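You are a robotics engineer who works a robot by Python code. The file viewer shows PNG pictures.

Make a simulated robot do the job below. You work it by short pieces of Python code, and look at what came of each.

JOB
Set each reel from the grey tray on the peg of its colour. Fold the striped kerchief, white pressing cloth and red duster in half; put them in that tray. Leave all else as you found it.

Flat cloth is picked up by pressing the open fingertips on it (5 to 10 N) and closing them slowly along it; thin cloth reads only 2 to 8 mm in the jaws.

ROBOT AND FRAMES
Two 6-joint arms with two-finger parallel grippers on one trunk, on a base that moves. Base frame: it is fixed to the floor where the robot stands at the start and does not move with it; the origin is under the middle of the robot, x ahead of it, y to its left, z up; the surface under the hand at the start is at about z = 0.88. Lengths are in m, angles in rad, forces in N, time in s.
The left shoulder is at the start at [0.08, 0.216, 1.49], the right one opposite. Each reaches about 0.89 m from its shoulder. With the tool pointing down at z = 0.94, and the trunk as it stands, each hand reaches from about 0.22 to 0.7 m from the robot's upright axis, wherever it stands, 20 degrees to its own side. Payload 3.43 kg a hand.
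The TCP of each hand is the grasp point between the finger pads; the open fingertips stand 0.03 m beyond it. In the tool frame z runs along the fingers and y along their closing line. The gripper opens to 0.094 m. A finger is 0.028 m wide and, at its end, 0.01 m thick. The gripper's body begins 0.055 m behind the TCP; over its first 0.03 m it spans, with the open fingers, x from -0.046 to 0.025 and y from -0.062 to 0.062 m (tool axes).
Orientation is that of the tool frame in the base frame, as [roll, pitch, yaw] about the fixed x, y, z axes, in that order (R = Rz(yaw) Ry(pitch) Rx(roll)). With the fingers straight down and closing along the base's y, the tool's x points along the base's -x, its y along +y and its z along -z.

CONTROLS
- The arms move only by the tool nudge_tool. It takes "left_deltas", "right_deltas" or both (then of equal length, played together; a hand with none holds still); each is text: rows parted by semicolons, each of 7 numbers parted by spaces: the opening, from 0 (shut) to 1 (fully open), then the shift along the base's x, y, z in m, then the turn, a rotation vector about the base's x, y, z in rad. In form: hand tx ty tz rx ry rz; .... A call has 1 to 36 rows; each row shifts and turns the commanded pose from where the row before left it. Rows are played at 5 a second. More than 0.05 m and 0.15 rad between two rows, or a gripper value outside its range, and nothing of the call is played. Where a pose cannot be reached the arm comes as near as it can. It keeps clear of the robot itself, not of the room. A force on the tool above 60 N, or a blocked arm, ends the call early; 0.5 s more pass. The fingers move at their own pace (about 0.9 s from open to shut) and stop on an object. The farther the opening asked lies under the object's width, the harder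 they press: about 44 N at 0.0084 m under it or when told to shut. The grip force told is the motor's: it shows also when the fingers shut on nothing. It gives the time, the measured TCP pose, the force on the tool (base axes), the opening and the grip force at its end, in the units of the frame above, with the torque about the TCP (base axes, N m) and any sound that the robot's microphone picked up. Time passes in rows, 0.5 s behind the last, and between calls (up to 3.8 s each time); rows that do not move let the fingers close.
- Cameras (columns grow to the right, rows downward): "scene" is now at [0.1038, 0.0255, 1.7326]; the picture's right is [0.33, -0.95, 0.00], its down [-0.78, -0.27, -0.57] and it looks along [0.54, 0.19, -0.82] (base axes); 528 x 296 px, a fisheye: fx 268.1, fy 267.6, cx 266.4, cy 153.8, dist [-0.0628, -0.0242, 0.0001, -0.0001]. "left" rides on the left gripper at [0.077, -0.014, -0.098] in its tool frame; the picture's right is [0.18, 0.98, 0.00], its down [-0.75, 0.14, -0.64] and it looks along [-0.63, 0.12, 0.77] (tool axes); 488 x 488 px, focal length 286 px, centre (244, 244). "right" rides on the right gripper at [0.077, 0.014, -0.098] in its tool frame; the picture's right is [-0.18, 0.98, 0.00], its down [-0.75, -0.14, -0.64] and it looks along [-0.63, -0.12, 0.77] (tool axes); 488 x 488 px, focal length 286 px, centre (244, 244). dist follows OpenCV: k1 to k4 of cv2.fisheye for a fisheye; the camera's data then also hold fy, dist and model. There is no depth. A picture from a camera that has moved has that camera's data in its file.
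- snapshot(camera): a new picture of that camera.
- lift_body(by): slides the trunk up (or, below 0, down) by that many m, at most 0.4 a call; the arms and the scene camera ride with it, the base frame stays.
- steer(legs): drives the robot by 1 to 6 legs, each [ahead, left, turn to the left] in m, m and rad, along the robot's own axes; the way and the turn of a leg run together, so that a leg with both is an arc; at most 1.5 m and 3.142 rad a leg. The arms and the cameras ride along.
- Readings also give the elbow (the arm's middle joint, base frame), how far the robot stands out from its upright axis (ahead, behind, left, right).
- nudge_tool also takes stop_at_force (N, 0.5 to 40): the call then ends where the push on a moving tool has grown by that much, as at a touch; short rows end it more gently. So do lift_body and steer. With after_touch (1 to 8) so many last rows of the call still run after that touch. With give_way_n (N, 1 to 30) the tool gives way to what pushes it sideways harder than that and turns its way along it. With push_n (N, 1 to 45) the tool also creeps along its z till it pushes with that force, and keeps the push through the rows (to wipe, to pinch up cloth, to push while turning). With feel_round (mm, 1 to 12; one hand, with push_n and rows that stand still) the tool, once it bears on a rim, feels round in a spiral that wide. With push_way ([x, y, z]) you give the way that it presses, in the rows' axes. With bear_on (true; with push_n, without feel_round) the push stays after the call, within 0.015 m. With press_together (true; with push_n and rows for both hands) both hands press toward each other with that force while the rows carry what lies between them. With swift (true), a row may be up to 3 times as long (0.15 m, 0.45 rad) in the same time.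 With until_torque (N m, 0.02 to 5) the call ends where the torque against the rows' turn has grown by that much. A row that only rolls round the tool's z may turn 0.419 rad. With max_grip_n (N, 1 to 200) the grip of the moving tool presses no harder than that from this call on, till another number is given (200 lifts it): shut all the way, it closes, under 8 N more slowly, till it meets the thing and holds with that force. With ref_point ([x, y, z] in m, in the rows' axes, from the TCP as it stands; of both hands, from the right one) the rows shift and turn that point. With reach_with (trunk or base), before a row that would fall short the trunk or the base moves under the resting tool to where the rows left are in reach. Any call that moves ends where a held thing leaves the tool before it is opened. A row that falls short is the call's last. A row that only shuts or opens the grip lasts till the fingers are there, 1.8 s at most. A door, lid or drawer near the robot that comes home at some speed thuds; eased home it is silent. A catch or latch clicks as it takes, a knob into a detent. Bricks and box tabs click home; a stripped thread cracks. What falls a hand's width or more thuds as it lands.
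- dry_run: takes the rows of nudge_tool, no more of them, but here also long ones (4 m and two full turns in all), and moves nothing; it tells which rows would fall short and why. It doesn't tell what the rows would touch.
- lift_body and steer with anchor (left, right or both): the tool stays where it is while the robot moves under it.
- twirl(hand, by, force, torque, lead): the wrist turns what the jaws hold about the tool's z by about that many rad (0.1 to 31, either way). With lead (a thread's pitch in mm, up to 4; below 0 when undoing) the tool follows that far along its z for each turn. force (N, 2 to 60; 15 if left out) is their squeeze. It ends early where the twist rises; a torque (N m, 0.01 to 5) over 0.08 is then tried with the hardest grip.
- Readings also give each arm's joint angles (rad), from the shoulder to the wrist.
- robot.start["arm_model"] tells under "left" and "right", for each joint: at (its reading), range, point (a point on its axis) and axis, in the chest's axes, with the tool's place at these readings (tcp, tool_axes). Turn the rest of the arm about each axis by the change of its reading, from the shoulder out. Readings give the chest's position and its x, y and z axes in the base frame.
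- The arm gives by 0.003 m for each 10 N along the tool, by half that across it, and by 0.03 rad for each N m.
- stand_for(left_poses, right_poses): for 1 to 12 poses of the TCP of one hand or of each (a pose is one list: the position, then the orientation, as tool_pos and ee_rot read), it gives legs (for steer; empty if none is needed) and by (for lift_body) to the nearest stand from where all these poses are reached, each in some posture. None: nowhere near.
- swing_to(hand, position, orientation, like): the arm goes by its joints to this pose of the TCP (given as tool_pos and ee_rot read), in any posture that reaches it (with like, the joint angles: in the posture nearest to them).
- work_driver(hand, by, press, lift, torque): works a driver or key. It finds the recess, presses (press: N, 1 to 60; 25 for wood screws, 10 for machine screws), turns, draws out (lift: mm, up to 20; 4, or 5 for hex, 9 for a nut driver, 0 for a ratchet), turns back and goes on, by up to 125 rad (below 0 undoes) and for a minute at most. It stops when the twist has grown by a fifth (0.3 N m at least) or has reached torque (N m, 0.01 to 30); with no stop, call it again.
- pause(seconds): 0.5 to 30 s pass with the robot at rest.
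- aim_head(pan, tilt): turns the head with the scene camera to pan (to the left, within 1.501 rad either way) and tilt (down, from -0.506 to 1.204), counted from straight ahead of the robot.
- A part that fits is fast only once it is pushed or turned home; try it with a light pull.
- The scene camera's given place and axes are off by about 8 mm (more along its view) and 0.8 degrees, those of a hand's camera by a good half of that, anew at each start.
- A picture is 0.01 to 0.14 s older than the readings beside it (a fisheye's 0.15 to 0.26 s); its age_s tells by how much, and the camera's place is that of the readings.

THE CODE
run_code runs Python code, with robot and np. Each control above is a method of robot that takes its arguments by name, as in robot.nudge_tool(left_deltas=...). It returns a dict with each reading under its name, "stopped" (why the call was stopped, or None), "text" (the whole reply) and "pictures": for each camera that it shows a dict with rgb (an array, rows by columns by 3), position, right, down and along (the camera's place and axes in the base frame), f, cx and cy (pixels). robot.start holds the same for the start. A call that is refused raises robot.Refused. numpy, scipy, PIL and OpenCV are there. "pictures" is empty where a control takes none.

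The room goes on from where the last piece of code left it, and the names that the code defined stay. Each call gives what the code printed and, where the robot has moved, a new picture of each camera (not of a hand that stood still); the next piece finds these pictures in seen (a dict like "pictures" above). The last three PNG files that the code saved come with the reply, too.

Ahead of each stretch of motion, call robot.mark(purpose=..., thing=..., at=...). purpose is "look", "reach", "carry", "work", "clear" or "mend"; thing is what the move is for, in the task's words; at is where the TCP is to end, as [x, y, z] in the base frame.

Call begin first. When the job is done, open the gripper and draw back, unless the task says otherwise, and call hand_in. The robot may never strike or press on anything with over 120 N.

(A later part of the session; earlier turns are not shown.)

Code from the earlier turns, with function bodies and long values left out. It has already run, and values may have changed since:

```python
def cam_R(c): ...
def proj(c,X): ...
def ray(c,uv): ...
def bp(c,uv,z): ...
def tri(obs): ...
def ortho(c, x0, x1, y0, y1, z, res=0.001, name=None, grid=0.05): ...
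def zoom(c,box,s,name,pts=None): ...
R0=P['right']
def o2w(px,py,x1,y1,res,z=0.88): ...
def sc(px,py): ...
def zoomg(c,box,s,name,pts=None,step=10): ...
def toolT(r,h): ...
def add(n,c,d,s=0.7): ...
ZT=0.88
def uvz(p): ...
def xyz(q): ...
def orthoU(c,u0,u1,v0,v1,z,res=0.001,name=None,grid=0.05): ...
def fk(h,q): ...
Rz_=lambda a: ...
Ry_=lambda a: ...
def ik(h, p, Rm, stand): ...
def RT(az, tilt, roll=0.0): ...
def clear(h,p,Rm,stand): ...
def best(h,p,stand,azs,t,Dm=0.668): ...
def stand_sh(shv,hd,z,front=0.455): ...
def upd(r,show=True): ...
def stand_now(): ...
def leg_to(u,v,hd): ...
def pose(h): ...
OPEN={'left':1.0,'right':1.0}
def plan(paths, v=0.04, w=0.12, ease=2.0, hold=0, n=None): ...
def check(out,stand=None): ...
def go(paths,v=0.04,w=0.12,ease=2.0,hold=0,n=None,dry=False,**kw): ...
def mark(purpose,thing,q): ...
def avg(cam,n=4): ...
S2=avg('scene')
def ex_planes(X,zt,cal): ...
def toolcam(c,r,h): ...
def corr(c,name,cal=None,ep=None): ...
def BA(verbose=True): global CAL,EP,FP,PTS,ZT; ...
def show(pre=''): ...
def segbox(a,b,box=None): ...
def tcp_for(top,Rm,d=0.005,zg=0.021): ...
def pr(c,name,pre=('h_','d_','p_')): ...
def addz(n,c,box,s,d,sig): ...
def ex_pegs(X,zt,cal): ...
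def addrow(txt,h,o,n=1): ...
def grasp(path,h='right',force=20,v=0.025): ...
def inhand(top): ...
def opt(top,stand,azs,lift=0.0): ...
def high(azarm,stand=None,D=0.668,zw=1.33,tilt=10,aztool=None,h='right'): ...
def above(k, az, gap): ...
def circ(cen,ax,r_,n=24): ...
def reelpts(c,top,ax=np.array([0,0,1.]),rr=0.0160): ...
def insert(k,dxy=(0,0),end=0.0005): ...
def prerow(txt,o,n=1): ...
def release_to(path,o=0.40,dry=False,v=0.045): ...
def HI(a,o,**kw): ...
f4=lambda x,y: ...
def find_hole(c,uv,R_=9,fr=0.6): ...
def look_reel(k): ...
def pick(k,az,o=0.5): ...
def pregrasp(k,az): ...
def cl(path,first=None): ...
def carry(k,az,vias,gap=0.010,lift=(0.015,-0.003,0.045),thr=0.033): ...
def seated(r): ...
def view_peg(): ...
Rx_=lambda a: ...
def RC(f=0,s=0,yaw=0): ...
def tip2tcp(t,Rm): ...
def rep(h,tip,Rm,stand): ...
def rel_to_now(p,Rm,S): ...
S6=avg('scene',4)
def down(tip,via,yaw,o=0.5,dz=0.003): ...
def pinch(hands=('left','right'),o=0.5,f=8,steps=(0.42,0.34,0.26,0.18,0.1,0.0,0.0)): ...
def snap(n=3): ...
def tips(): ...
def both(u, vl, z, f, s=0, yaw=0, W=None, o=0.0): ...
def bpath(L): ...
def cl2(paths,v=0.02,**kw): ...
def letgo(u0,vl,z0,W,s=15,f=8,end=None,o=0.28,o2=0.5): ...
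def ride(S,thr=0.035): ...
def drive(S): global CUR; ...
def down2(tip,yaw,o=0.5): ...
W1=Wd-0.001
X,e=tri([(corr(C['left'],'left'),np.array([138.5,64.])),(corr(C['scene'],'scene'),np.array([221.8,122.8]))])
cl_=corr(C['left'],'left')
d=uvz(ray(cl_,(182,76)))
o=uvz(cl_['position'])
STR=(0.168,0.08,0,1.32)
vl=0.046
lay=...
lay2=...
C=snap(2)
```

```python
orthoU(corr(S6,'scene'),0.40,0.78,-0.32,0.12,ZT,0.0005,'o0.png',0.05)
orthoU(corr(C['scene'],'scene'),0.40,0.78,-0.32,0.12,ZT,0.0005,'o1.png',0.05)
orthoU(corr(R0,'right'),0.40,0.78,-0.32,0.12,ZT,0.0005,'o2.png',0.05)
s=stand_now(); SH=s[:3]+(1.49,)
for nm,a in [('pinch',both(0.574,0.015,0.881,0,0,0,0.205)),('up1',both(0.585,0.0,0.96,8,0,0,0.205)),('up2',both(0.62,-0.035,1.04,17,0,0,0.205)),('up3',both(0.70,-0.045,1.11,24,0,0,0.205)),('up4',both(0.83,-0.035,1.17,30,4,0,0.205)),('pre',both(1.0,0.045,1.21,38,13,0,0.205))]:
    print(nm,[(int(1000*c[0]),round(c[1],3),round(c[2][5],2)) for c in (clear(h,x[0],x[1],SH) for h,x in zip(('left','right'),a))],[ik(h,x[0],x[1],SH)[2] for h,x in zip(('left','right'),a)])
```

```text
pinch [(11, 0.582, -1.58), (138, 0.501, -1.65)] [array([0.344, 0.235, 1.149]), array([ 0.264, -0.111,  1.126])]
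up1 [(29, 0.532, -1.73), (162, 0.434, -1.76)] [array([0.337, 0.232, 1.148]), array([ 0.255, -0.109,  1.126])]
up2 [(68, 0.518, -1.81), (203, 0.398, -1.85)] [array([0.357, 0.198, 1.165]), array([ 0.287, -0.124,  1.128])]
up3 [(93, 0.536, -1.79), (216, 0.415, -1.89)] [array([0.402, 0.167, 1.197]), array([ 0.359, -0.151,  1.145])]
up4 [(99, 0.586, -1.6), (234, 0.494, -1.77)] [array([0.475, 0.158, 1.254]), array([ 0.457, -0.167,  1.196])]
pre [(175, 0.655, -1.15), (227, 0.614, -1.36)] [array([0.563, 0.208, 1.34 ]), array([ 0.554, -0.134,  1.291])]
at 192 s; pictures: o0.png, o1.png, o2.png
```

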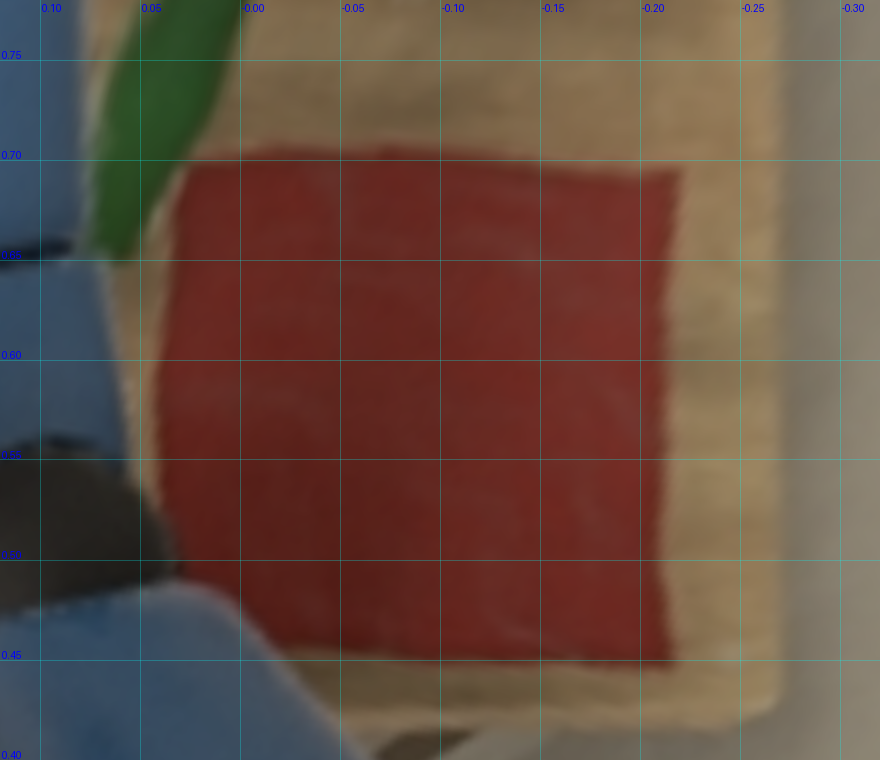

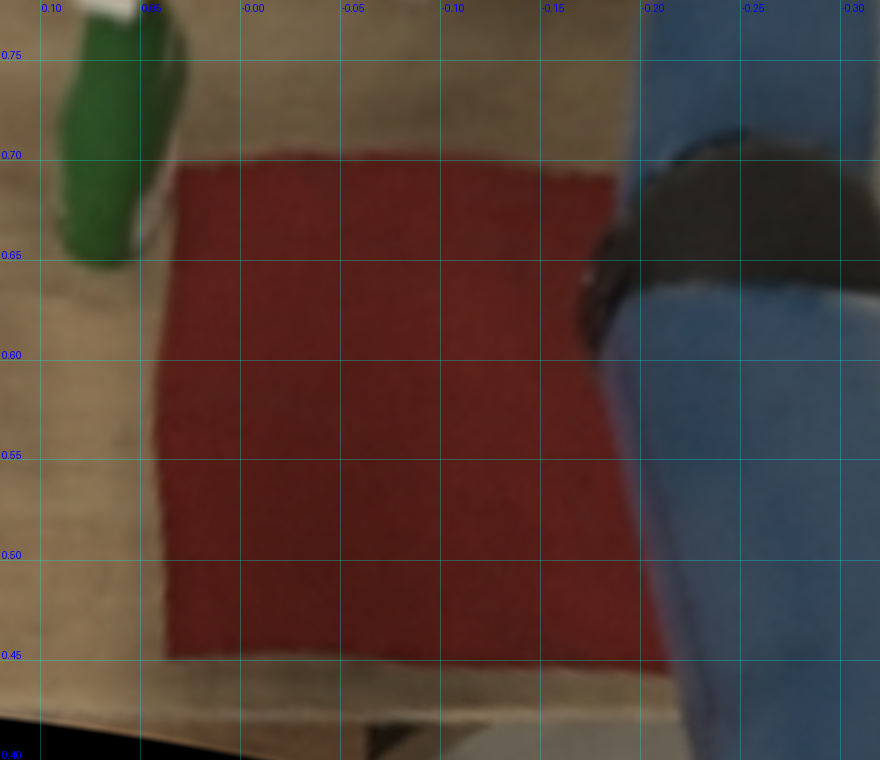

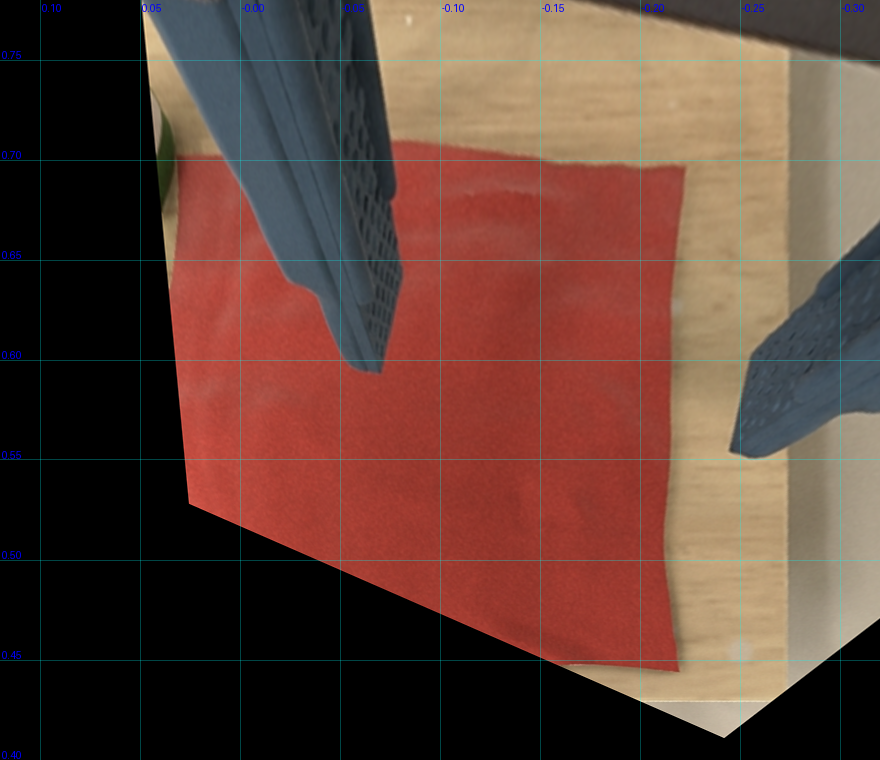

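```python
P_=bpath([both(0.877-0.015,vl,0.906+0.012,8,17,0,W1,0.28),both(0.877-0.015,vl,0.906+0.05,10,15,0,W1,0.28)])
txt,out,N=plan(P_,v=0.02,w=0.1,ease=2); check(out); prerow(txt,{'left':0.28,'right':0.28})
print([int(1000*clear('left',P_['left'][-1][0]+[0,0,d],P_['left'][-1][1],s[:3]+(1.32+d,))[0]) for d in (0,0.03,0.06,0.1,0.17)])
mark('clear','white pressing cloth',P_['right'][-1][0]+[0,0,0.17])
r=upd(robot.nudge_tool(**txt)); OPEN.update(left=0.28,right=0.28)
r=upd(robot.lift_body(by=0.17))
C=snap(3); print(tips())
orthoU(corr(C['scene'],'scene'),0.78,1.12,-0.32,0.16,0.892,0.0005,'o0.png',0.05)
orthoU(corr(C['left'],'left'),0.78,1.12,-0.32,0.16,0.892,0.0005,'o1.png',0.05)
DL=np.array([0.5765,0.007,ZT]); DR=np.array([0.5705,-0.189,ZT]); yw=-1.75; Wr=0.196
paths=bpath([both(0.80,-0.025,1.125,17,5,0,0.205,0.5),both(0.69,-0.045,1.09,18,0,0,0.2,0.5),both(0.61,-0.035,1.015,12,0,-1,Wr,0.5),both(0.577,-0.004,0.935,3,0,yw,Wr,0.5),both(0.5735,0.007,0.899,0,0,yw,Wr,0.5),both(0.5735,0.007,0.884,0,0,yw,Wr,0.5)])
txt=cl2(paths,v=0.035,ease=3,hold=2)
```

```text
chk left rows 5 bottle 0.024@5 Dmax 0.657 q6 -1.65 -1.46 q5 0.23 q7 1.25 dq 0.1 elbow zmin 1.109
  chk right rows 5 bottle 0.145@5 Dmax 0.627 q6 -1.85 -1.7 q5 0.02 q7 1.45 dq 0.09 elbow zmin 1.078
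[24, 11, 10, 25, 78]
t=194.7 stop=None base(u,v,hd)=[ 0.172  0.108 -0.003] z=1.320
  left uvz=[0.8575, 0.0537, 0.9853] F=[-0.8  2.4  1.3] open=0.0266 grip=0.1 q=[-0.36   0.864  0.     1.038  0.187 -1.651 -1.19 ]
  right uvz=[0.8561, -0.1863, 0.9858] F=[-0.9 -0.7 -1. ] open=0.0266 grip=0.1 q=[ 0.133  0.75   0.     1.281  0.019 -1.861  1.438]
  >> left joints allow a turn about the tool's z of: [1.745, -4.189]
  >> right joints allow a turn about the tool's z of: [1.571, -4.363]
  >> stops so far: 1
t=197.5 stop=None base(u,v,hd)=[ 0.172  0.108 -0.003] z=1.490
  left uvz=[0.8574, 0.0535, 1.1544] F=[0.  1.4 1.1] open=0.0266 grip=0.1 q=[-0.36   0.862  0.     1.04   0.187 -1.651 -1.19 ]
  right uvz=[0.8562, -0.1866, 1.1547] F=[ 0.2 -0.7 -0.5] open=0.0266 grip=0.1 q=[ 0.134  0.749  0.     1.281  0.019 -1.859  1.438]
  >> stops so far: 1
{'left': array([0.862, 0.046, 1.126]), 'right': array([ 0.861, -0.187,  1.125])}
  chk left rows 17 bottle 0.016@17 Dmax 0.628 q6 -1.83 -1.58 q5 0.23 q7 1.19 dq 0.09 elbow zmin 1.151
  chk right rows 17 bottle 0.138@16 Dmax 0.591 q6 -1.95 -1.67 q5 0.12 q7 1.44 dq 0.13 elbow zmin 1.126
   left [79, 76, 69, 65, 67, 73, 80, 83, 80, 71, 61, 54, 48, 41, 27, 17, 16, 16]
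   right [198, 198, 199, 201, 202, 202, 201, 201, 203, 201, 197, 190, 180, 167, 152, 139, 138, 138]
19 every row is in reach
at 197 s; pictures: scene, right, left, o0.png, o1.png
```

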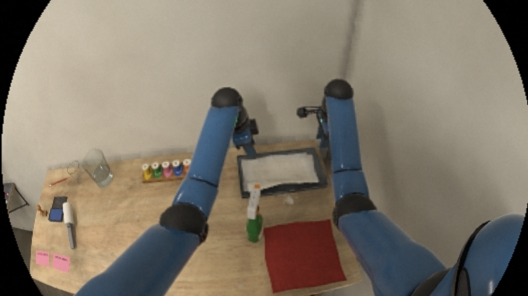

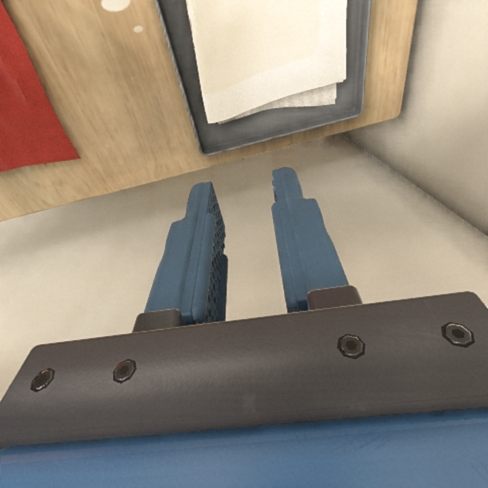

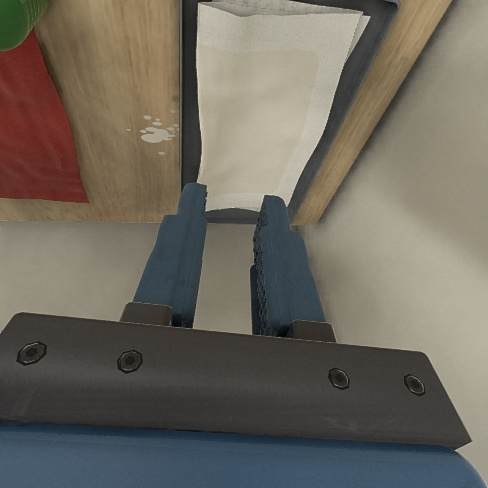

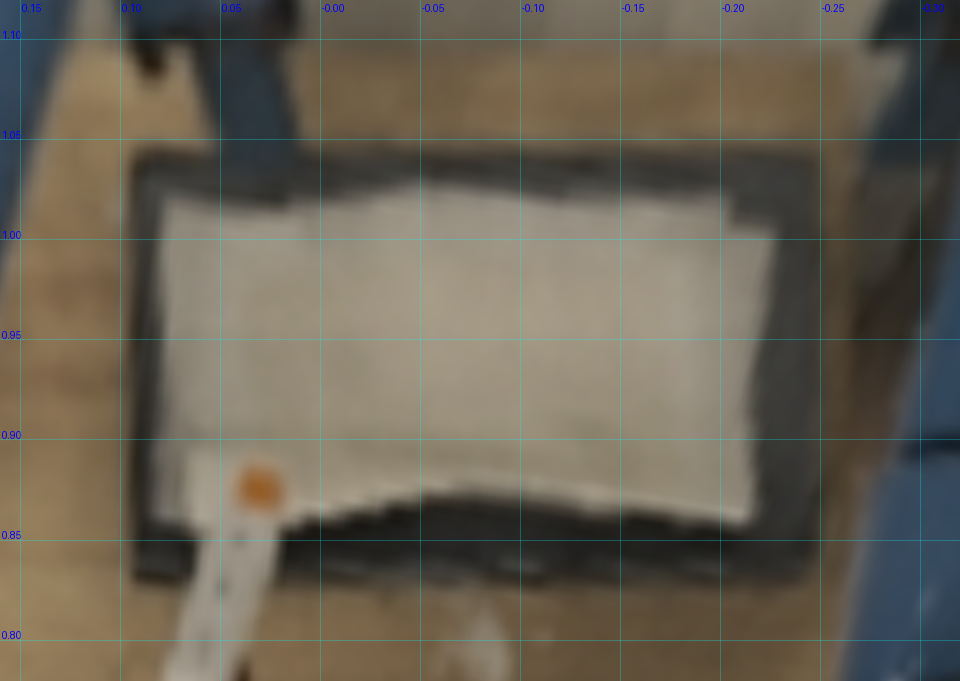

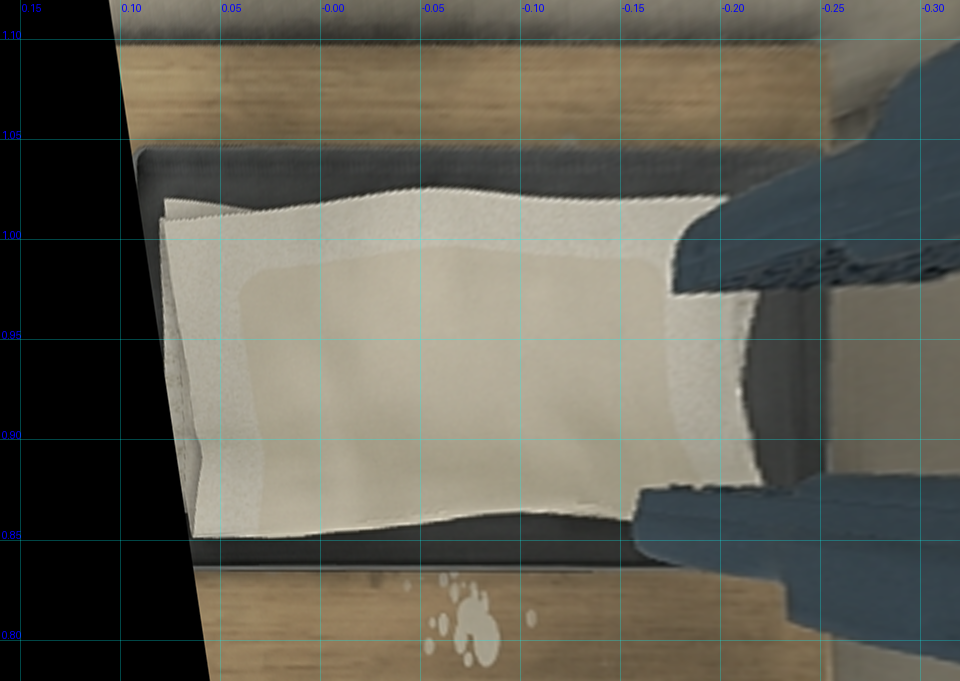

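```python
cs=corr(C['scene'],'scene')
zoomg(C['scene'],(230,170,290,255),10,'z0.png',pts=[proj(cs,PTS[k])[0] for k in ('noz','bback')]+[proj(cs,xyz([0.648,0.066,ZT]))[0]])
c2=corr(S2,'scene'); zoomg(S2,(265,165,325,250),10,'z1.png',pts=[proj(c2,PTS[k])[0] for k in ('noz','bback')]+[proj(c2,xyz([0.648,0.066,ZT]))[0]])
```

```text
at 197 s; pictures: z0.png, z1.png
```

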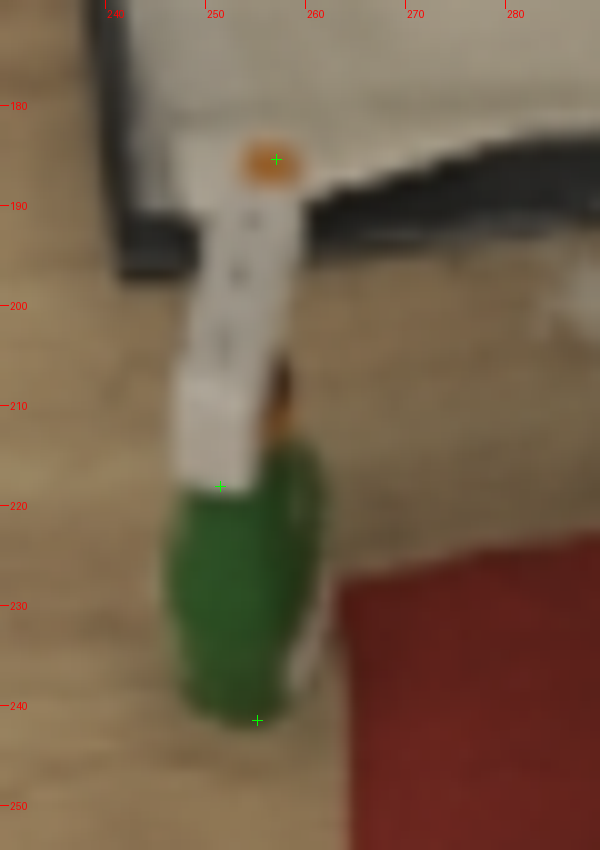

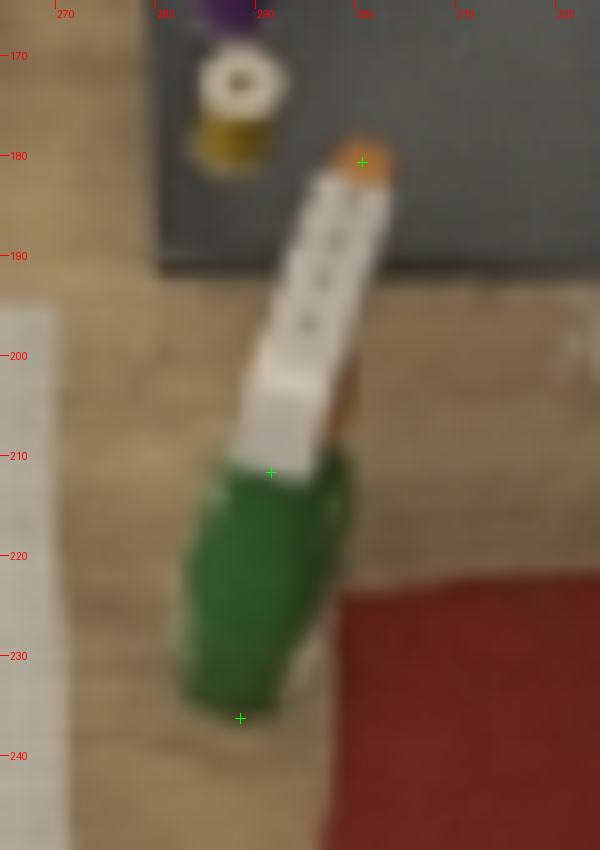

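```python
mark('reach','red duster',paths['right'][-1][0])
r=upd(robot.nudge_tool(**txt)); OPEN.update(left=0.5,right=0.5); print(tips())
```

```text
t=201.3 stop=None base(u,v,hd)=[ 0.172  0.108 -0.003] z=1.490
  left uvz=[0.5758, 0.0071, 0.9147] F=[-2.1  1.5  2.4] open=0.0464 grip=0.1 q=[-0.773  0.276  0.     1.312 -0.005 -1.588 -0.827]
  right uvz=[0.5711, -0.1888, 0.9147] F=[ 0.2 -0.3  1. ] open=0.0467 grip=0.0 q=[ 0.244 -0.073  0.     1.742 -0.002 -1.667  1.358]
  >> left joints allow a turn about the tool's z of: [2.094, -3.84]
  >> right joints allow a turn about the tool's z of: [1.571, -4.363]
  >> stops so far: 1
{'left': array([0.576, 0.007, 0.885]), 'right': array([ 0.571, -0.189,  0.885])}
at 201 s; pictures: scene, right, left
```

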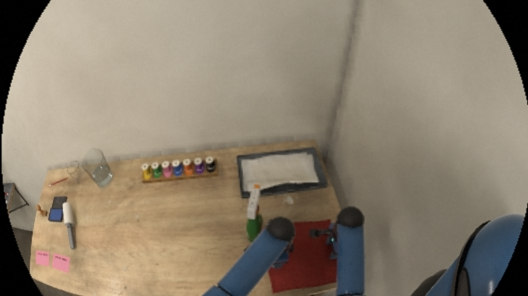

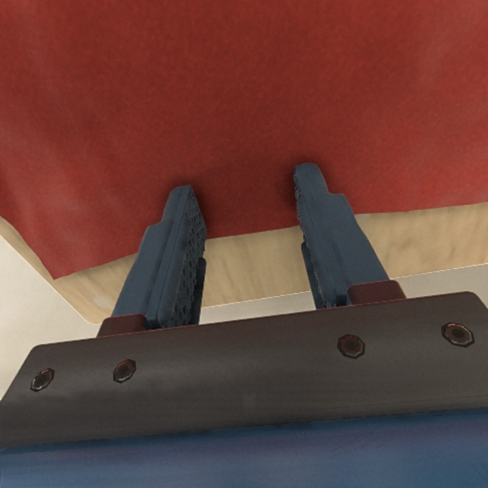

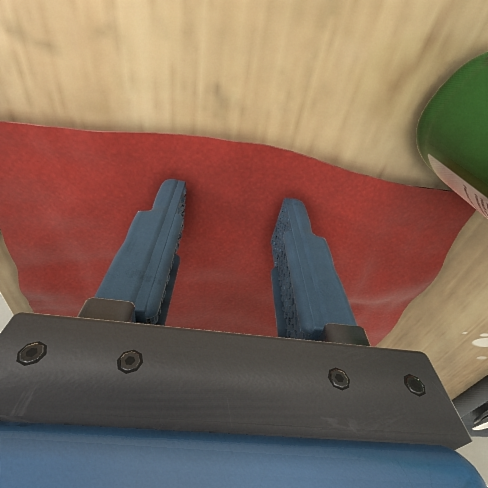

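```python
mark('work','red duster',pose('right')[0])
r=pinch()
t=tips(); Wd=np.linalg.norm((t['left']-t['right'])[:2]); print(t,Wd); W1=Wd-0.001
vl=0.042
lift=bpath([both(0.574,0.003,0.92,3,0,-1.5,W1),both(0.582,-0.016,0.975,9,0,-1,W1),both(0.615,-0.042,1.04,17,0,0,W1),both(0.70,-0.052,1.11,24,0,0,W1),both(0.83,-0.04,1.17,30,3,0,W1),both(0.94,0.01,1.205,35,9,0,W1),both(1.008,vl,1.21,38,13,0,W1)])
txt=cl2(lift,v=0.028,ease=3,hold=1)
C=snap(2); orthoU(corr(C['scene'],'scene'),0.40,0.78,-0.32,0.12,ZT,0.0007,'o0.png',0.05)
```

```text
t=209.9 stop=None base(u,v,hd)=[ 0.172  0.108 -0.003] z=1.490
  left uvz=[0.5762, 0.0067, 0.9111] F=[-2.   2.  10.2] open=0.0026 grip=23.7 q=[-0.773  0.281  0.     1.292 -0.005 -1.573 -0.827]
  right uvz=[0.5707, -0.1888, 0.9112] F=[-1.   0.1  6.6] open=0.0026 grip=12.7 q=[ 0.244 -0.075  0.     1.731 -0.003 -1.649  1.358]
  >> left joints allow a turn about the tool's z of: [2.094, -3.84]
  >> right joints allow a turn about the tool's z of: [1.571, -4.363]
  >> stops so far: 1
{'left': array([0.576, 0.007, 0.881]), 'right': array([ 0.571, -0.189,  0.881])} 0.19580029297541665
  chk left rows 26 bottle 0.017@0 Dmax 0.663 q6 -1.82 -1.1 q5 0.31 q7 1.29 dq 0.1 elbow zmin 1.149
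  chk right rows 26 bottle 0.138@0 Dmax 0.621 q6 -1.9 -1.33 q5 0.16 q7 1.5 dq 0.11 elbow zmin 1.126
   left [17, 17, 19, 23, 36, 43, 53, 67, 74, 78, 82, 89, 96, 100, 102, 99, 99, 102, 107, 114, 122, 132, 144, 157, 170, 178, 181]
   right [137, 138, 140, 145, 158, 169, 181, 193, 202, 207, 210, 212, 213, 214, 216, 219, 224, 229, 235, 235, 230, 225, 223, 223, 225, 228, 228]
27 every row is in reach
at 210 s; pictures: scene, right, left, o0.png
```

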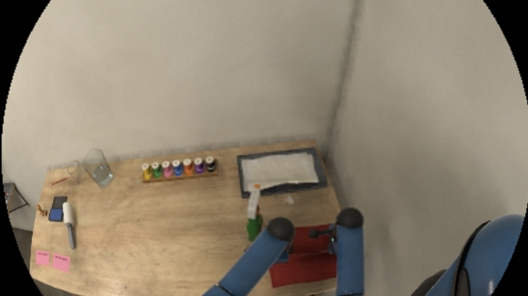

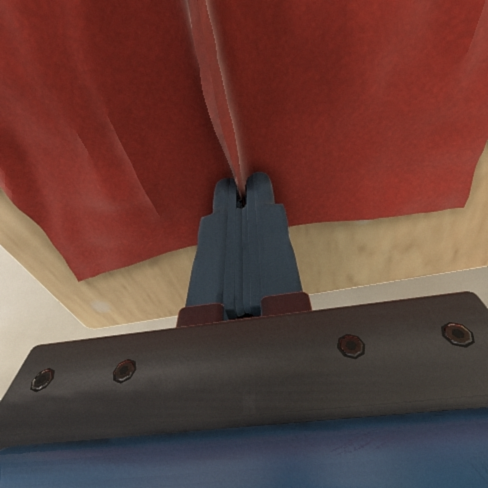

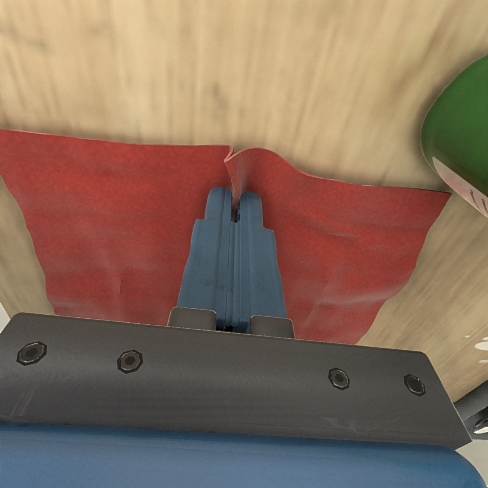

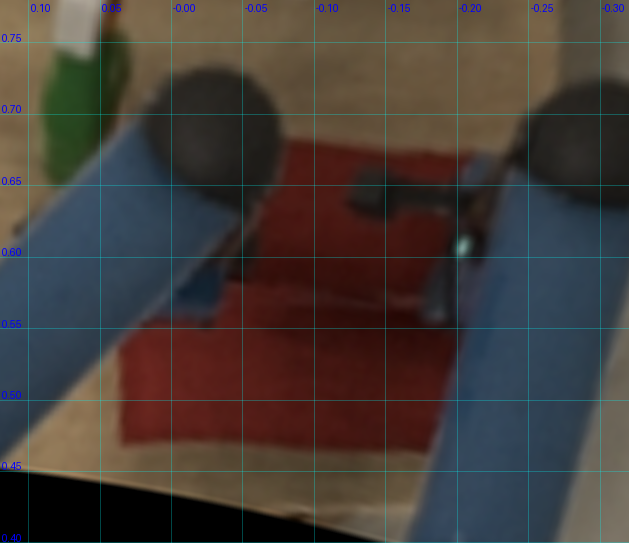

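```python
mark('carry','red duster',lift['right'][-1][0])
r=upd(robot.nudge_tool(**txt))
C=snap(2); print(tips()); s=stand_now()
print([int(1000*clear('left',pose('left')[0]-[0,0,d],pose('left')[1],s[:3]+(s[3]-d,))[0]) for d in (0,0.05,0.1,0.17)])
zoomg(C['scene'],(200,60,380,200),7,'z0.png')
```

```text
t=215.6 stop=None base(u,v,hd)=[ 0.172  0.108 -0.003] z=1.490
  left uvz=[0.9898, 0.0491, 1.2284] F=[-0.8  2.2 -0.6] open=0.0022 grip=24.1 q=[-0.354  1.082  0.     0.71  -0.002 -1.098 -1.295]
  right uvz=[0.9899, -0.1527, 1.2303] F=[0.4 2.2 1.4] open=0.0026 grip=13.2 q=[ 0.073  0.915  0.     1.073  0.054 -1.333  1.496]
  >> left joints allow a turn about the tool's z of: [1.571, -4.189]
  >> right joints allow a turn about the tool's z of: [1.396, -4.363]
  >> stops so far: 1
{'left': array([1.008, 0.042, 1.205]), 'right': array([ 1.008, -0.152,  1.207])}
[177, 147, 125, 76]
at 216 s; pictures: scene, right, left, z0.png
```

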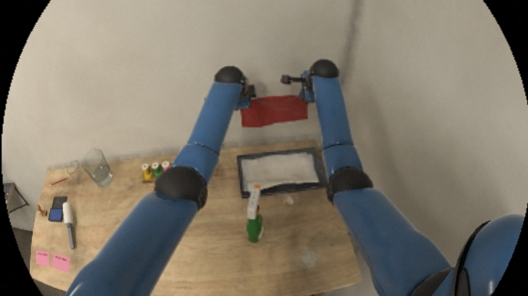

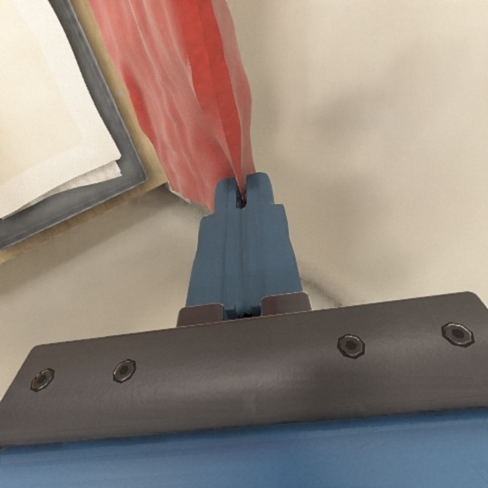

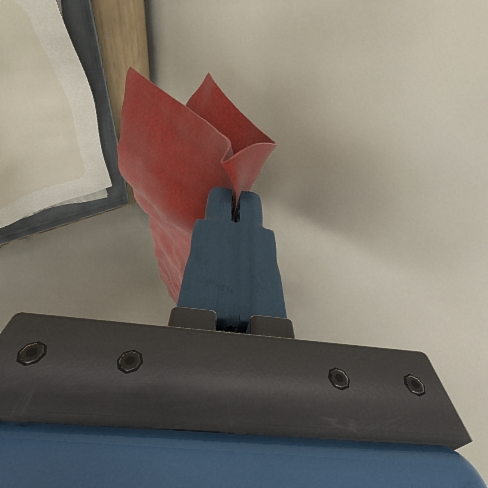

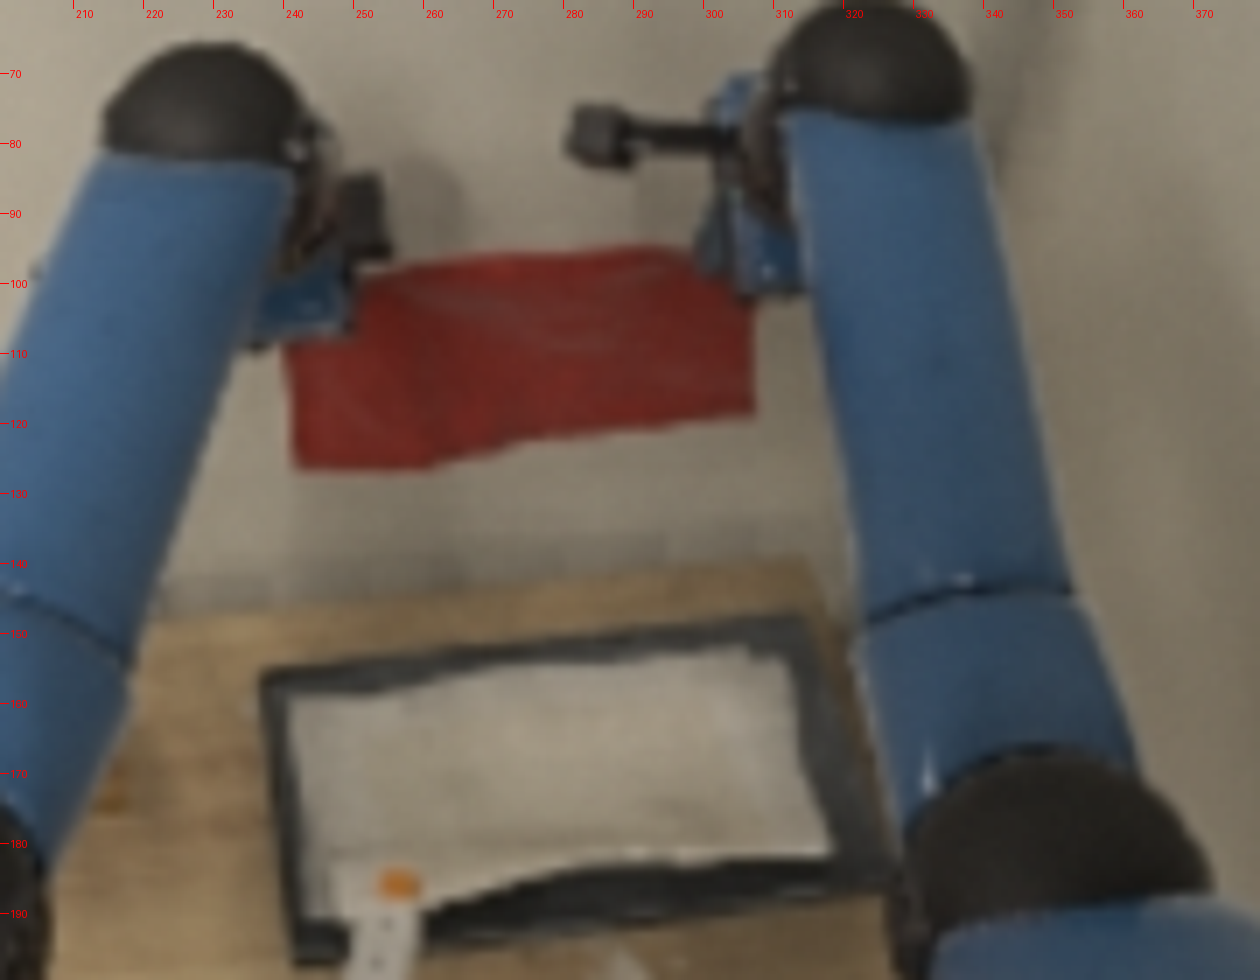

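```python
cl_=corr(C['left'],'left'); cr_=corr(C['right'],'right'); cs=corr(C['scene'],'scene')
X,e=tri([(cl_,np.array([129,67.])),(cs,np.array([241.3,126.3]))]); print('near-left',uvz(X),e)
d=uvz(ray(cl_,(209,72))); o=uvz(cl_['position']); print('far-left',[o+d*(z-o[2])/d[2] for z in (uvz(X)[2],uvz(X)[2]+0.01)])
for uv in [(170,190),(172,186)]:
    X2,e=tri([(cr_,np.array(uv,float)),(cs,np.array([307.3,118.6]))]); print('near-right',uvz(X2),e)
zoomg(C['right'],(60,0,300,240),4,'z0.png',step=20)
zoomg(C['left'],(90,40,310,320),4,'z1.png',step=20)
```

```text
near-left [1.004 0.065 1.093] [array([-1. , -1.4]), array([ 0.2, -0.2])]
far-left [array([1.063, 0.056, 1.093]), array([1.056, 0.061, 1.103])]
near-right [ 1.007 -0.181  1.099] [array([-0.2, -0.3]), array([ 0.1, -0. ])]
near-right [ 1.011 -0.182  1.095] [array([0.5, 0.8]), array([-0.2,  0.1])]
at 216 s; pictures: z0.png, z1.png
```

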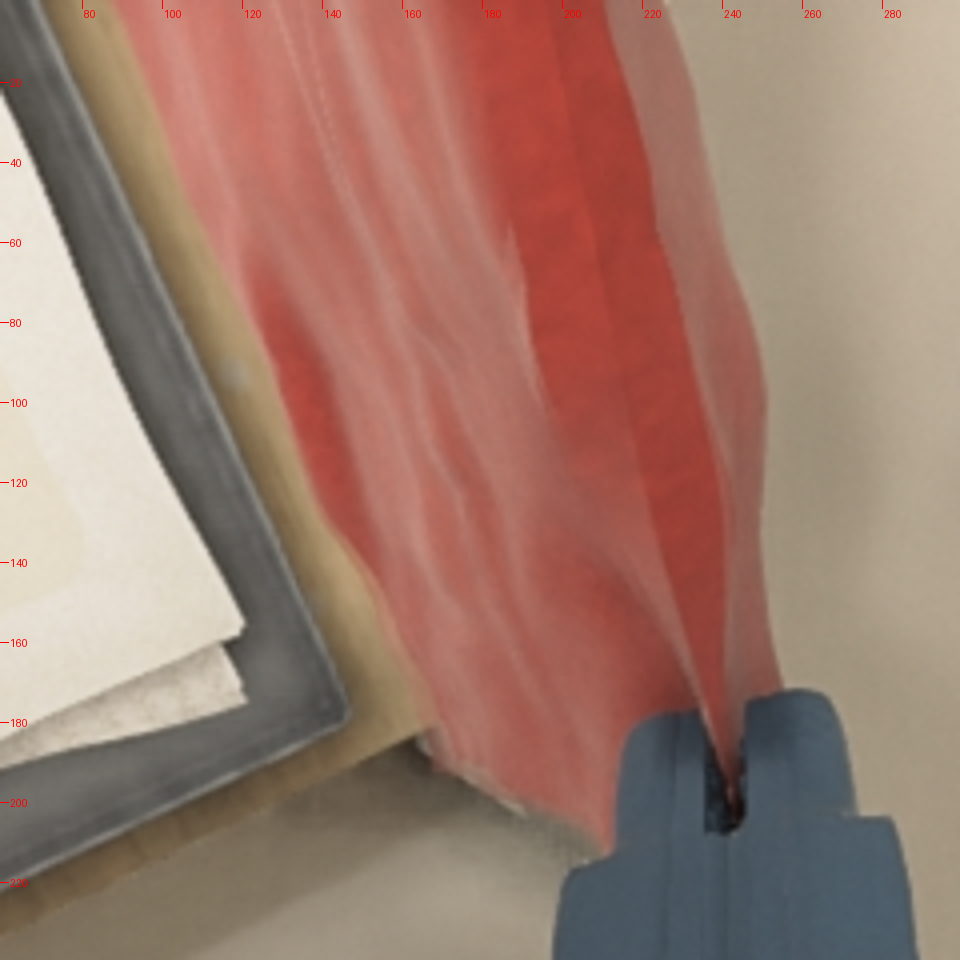

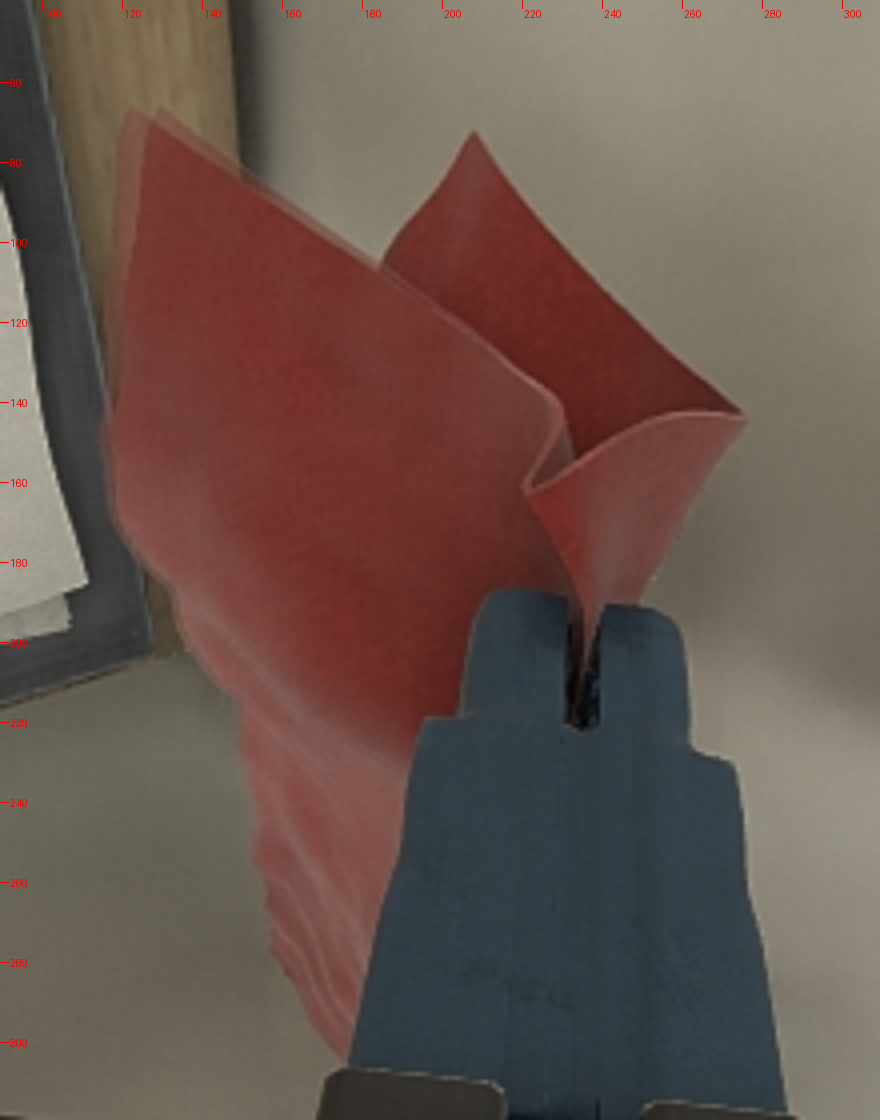

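```python
vl=0.042
mark('carry','red duster',both(0.893,vl,0.918,8,18,0,W1)[1][0])
r=upd(robot.lift_body(by=-0.17))
lay=bpath([both(1.009,vl,1.012,38,15,0,W1),both(0.997,vl,0.997,35,16,0,W1),both(0.971,vl,0.984,29,17,0,W1),both(0.94,vl,0.963,21,18,0,W1),both(0.91,vl,0.936,13,18,0,W1),both(0.893,vl,0.918,8,18,0,W1)])
txt=cl2(lay,v=0.014,w=0.06,ease=2,hold=1)
r=go({h:lay[h][:3] for h in lay},v=0.012,w=0.06,ease=2)
C=snap(1)
```

```text
t=219.2 stop=None base(u,v,hd)=[ 0.172  0.108 -0.003] z=1.320
  left uvz=[0.9891, 0.0486, 1.06] F=[-0.9  1.1  0.2] open=0.0022 grip=24.2 q=[-0.354  1.084  0.     0.709 -0.002 -1.1   -1.293]
  right uvz=[0.9892, -0.1527, 1.0609] F=[1.1 1.  1. ] open=0.0026 grip=13.2 q=[ 0.073  0.913  0.     1.075  0.054 -1.333  1.496]
  >> stops so far: 1
  chk left rows 14 bottle 0.053@14 Dmax 0.669 q6 -1.4 -1.02 q5 0.26 q7 1.34 dq 0.07 elbow zmin 1.151
  chk right rows 14 bottle 0.124@14 Dmax 0.634 q6 -1.69 -1.27 q5 0.05 q7 1.5 dq 0.07 elbow zmin 1.105
   left [76, 75, 72, 68, 66, 65, 64, 63, 62, 60, 58, 56, 54, 53, 52]
   right [136, 135, 132, 130, 129, 128, 128, 128, 127, 127, 126, 125, 124, 123, 123]
15 every row is in reach
  chk left rows 8 bottle 0.064@8 Dmax 0.669 q6 -1.19 -1.02 q5 0.13 q7 1.34 dq 0.05 elbow zmin 1.160
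  chk right rows 8 bottle 0.129@6 Dmax 0.629 q6 -1.43 -1.27 q5 0.05 q7 1.5 dq 0.05 elbow zmin 1.111
t=221.6 stop=None base(u,v,hd)=[ 0.172  0.108 -0.003] z=1.320
  left uvz=[0.9578, 0.0511, 1.0076] F=[-1.6 -0.3  0.7] open=0.0022 grip=23.6 q=[-0.333  1.016  0.     0.73   0.134 -1.182 -1.333]
  right uvz=[0.9568, -0.1521, 1.0095] F=[0.4 2.  0. ] open=0.0026 grip=12.7 q=[ 0.07   0.85   0.     1.086  0.033 -1.426  1.508]
  >> left joints allow a turn about the tool's z of: [1.571, -4.189]
  >> right joints allow a turn about the tool's z of: [1.396, -4.363]
  >> stops so far: 1
at 222 s; pictures: scene, right, left
```

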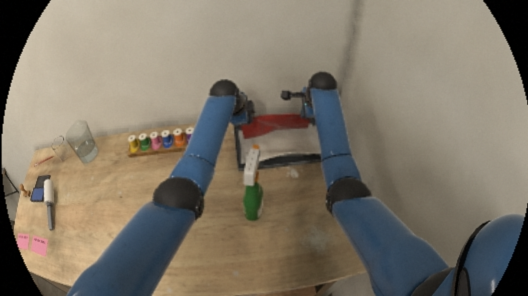

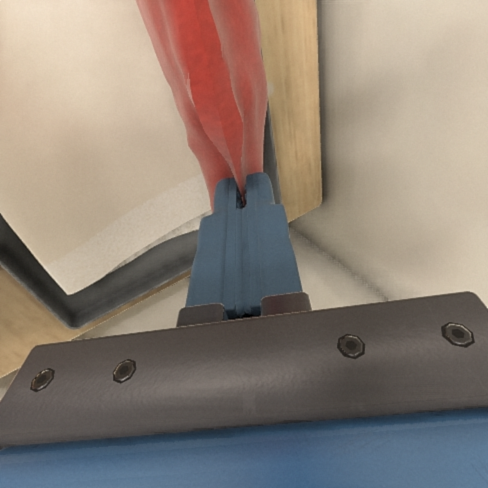

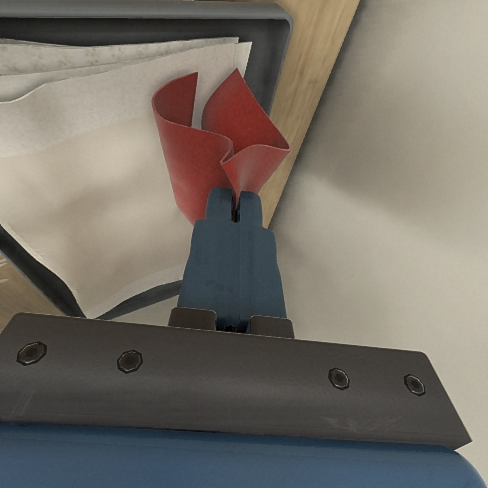

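```python
cl_=corr(C['left'],'left'); a=uvz(bp(cl_,(197,72),0.893)); print(a,uvz(bp(cl_,(237,68),0.893)))
ue=float(np.clip(a[0]-0.108,0.882,0.895)); print(ue)
lay2=bpath([both(0.938,vl,0.964,21,18,0,W1),both(ue+0.018,vl,0.937,13,18,0,W1),both(ue,vl,0.918,8,18,0,W1)])
r=go(lay2,v=0.013,w=0.06,ease=2,hold=1)
C=snap(2); print(tips())
orthoU(corr(C['scene'],'scene'),0.78,1.12,-0.32,0.16,0.897,0.0005,'o0.png',0.05)
```

```text
[0.987 0.064 0.893] [1.014 0.065 0.893]
0.882
  chk left rows 10 bottle 0.048@10 Dmax 0.662 q6 -1.46 -1.18 q5 0.25 q7 1.33 dq 0.05 elbow zmin 1.136
  chk right rows 10 bottle 0.124@10 Dmax 0.624 q6 -1.72 -1.42 q5 0.03 q7 1.51 dq 0.05 elbow zmin 1.094
t=224.3 stop=None base(u,v,hd)=[ 0.172  0.108 -0.003] z=1.320
  left uvz=[0.8776, 0.0509, 0.9463] F=[-1.8 -1.3  1.9] open=0.0022 grip=23.9 q=[-0.335  0.934  0.     0.77   0.248 -1.466 -1.246]
  right uvz=[0.8782, -0.1537, 0.9473] F=[-0.   2.7  1.1] open=0.0026 grip=13.3 q=[ 0.075  0.801  0.     1.063  0.014 -1.726  1.489]
  >> left joints allow a turn about the tool's z of: [1.745, -4.189]
  >> right joints allow a turn about the tool's z of: [1.396, -4.363]
  >> stops so far: 1
{'left': array([0.882, 0.042, 0.918]), 'right': array([ 0.882, -0.154,  0.918])}
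at 224 s; pictures: scene, right, left, o0.png
```

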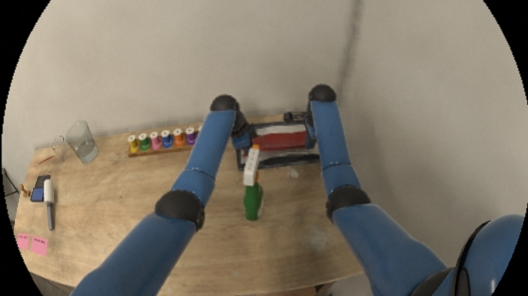

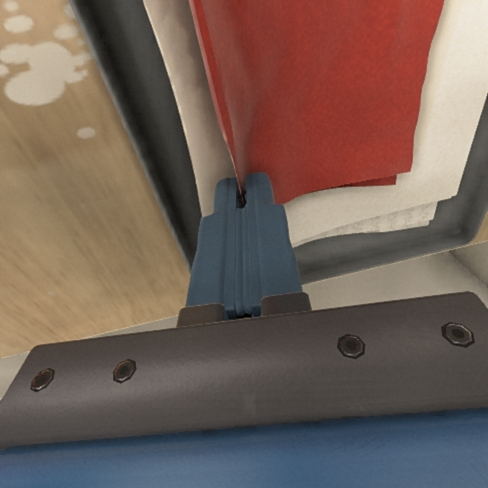

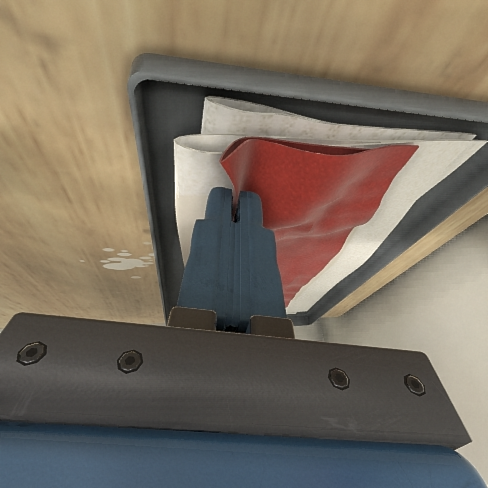

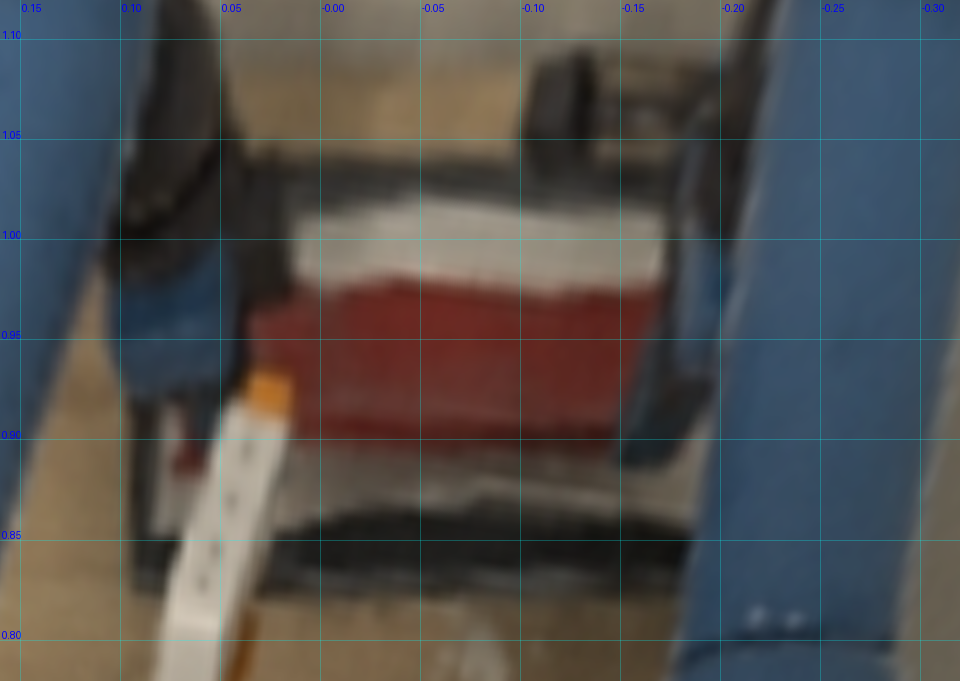

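```python
P_=bpath([both(ue-0.012,vl,0.93,8,18,0,W1,0.28),both(ue-0.008,vl+0.004,0.965,10,17,0,W1,0.28)])
for h,tp,f,s_ in [('left',(0.905,0.11,1.05),16,12),('right',(0.885,-0.165,1.05),20,0),('left',(0.92,0.25,1.15),28,0),('right',(0.90,-0.19,1.15),30,0)]:
    Rm=RC(f,s_); P_[h].append((tip2tcp(tp,Rm),Rm,1.0))
txt,out,N=plan(P_,v=0.03,w=0.1,ease=3); check(out); prerow(txt,{'left':0.28,'right':0.28})
cb=[clear('left',p,Rm,stand_now())[0] for p,Rm in zip(out['left'][0],out['left'][1].as_matrix())]; print(np.round(np.array(cb)*1000)); assert min(cb)>0.03
assert 'every row' in robot.dry_run(**txt)['text']
mark('clear','red duster',P_['right'][-1][0])
r=upd(robot.nudge_tool(**txt)); OPEN.update(left=1.0,right=1.0)
C=snap(4)
orthoU(corr(C['scene'],'scene'),0.78,1.12,-0.32,0.16,0.9,0.0005,'o0.png',0.05)
zoomg(C['scene'],(0,110,380,296),4,'z0.png',step=20)
zoomg(C['left'],(0,0,300,330),3,'z1.png',step=20)
```

```text
chk left rows 14 bottle 0.029@4 Dmax 0.659 q6 -1.92 -1.46 q5 0.25 q7 1.48 dq 0.09 elbow zmin 1.121
  chk right rows 14 bottle 0.125@0 Dmax 0.625 q6 -1.95 -1.72 q5 0.08 q7 1.5 dq 0.07 elbow zmin 1.085
[ 47.  44.  36.  34.  29.  38.  56.  74.  91. 110. 132. 147. 153. 158. 159.]
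Traceback (most recent call last):
  File "code77", line 6, in <module>
    cb=[clear('left',p,Rm,stand_now())[0] for p,Rm in zip(out['left'][0],out['left'][1].as_matrix())]; print(np.round(np.array(cb)*1000)); assert min(cb)>0.03
                                                                                                                                                  ^^^^^^^^^^^^
AssertionError
at 224 s; pictures: none, as the robot has not moved
```

```python
P_=bpath([both(ue-0.012,vl,0.93,7,19,0,W1,0.28),both(ue-0.006,vl+0.006,0.965,8,21,0,W1,0.28)])
for h,tp,f,s_ in [('left',(0.905,0.11,1.05),16,14),('right',(0.89,-0.165,1.05),22,0),('left',(0.92,0.25,1.15),30,0),('right',(0.91,-0.19,1.15),34,0)]:
    Rm=RC(f,s_); P_[h].append((tip2tcp(tp,Rm),Rm,1.0))
txt,out,N=plan(P_,v=0.03,w=0.1,ease=3); check(out); prerow(txt,{'left':0.28,'right':0.28})
cb=[clear('left',p,Rm,stand_now())[0] for p,Rm in zip(out['left'][0],out['left'][1].as_matrix())]; print(np.round(np.array(cb)*1000)); assert min(cb)>0.03
assert 'every row' in robot.dry_run(**txt)['text']
mark('clear','red duster',P_['right'][-1][0])
r=upd(robot.nudge_tool(**txt)); OPEN.update(left=1.0,right=1.0)
C=snap(4)
orthoU(corr(C['scene'],'scene'),0.78,1.12,-0.32,0.16,0.9,0.0005,'o0.png',0.05)
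zoomg(C['scene'],(0,110,380,296),4,'z0.png',step=20)
zoomg(C['left'],(0,0,300,330),3,'z1.png',step=20)
```

```text
chk left rows 14 bottle 0.038@4 Dmax 0.659 q6 -1.89 -1.46 q5 0.3 q7 1.48 dq 0.07 elbow zmin 1.124
  chk right rows 14 bottle 0.125@0 Dmax 0.625 q6 -1.89 -1.72 q5 0.09 q7 1.51 dq 0.08 elbow zmin 1.089
[ 47.  44.  39.  40.  38.  46.  60.  76.  92. 111. 131. 147. 154. 158. 159.]
t=228.2 stop=None base(u,v,hd)=[ 0.172  0.108 -0.003] z=1.320
  left uvz=[0.9054, 0.2501, 1.176] F=[-3.7  2.4  1.8] open=0.0938 grip=0.0 q=[-0.129  0.958  0.     1.456 -0.065 -1.899 -1.48 ]
  right uvz=[0.8933, -0.1901, 1.175] F=[ 0.7  0.1 -0.3] open=0.0938 grip=0.1 q=[ 0.154  0.894  0.     1.566  0.096 -1.874  1.473]
  >> left joints allow a turn about the tool's z of: [1.396, -4.363]
  >> right joints allow a turn about the tool's z of: [1.396, -4.363]
  >> stops so far: 1
at 228 s; pictures: scene, right, left, o0.png, z0.png, z1.png
```

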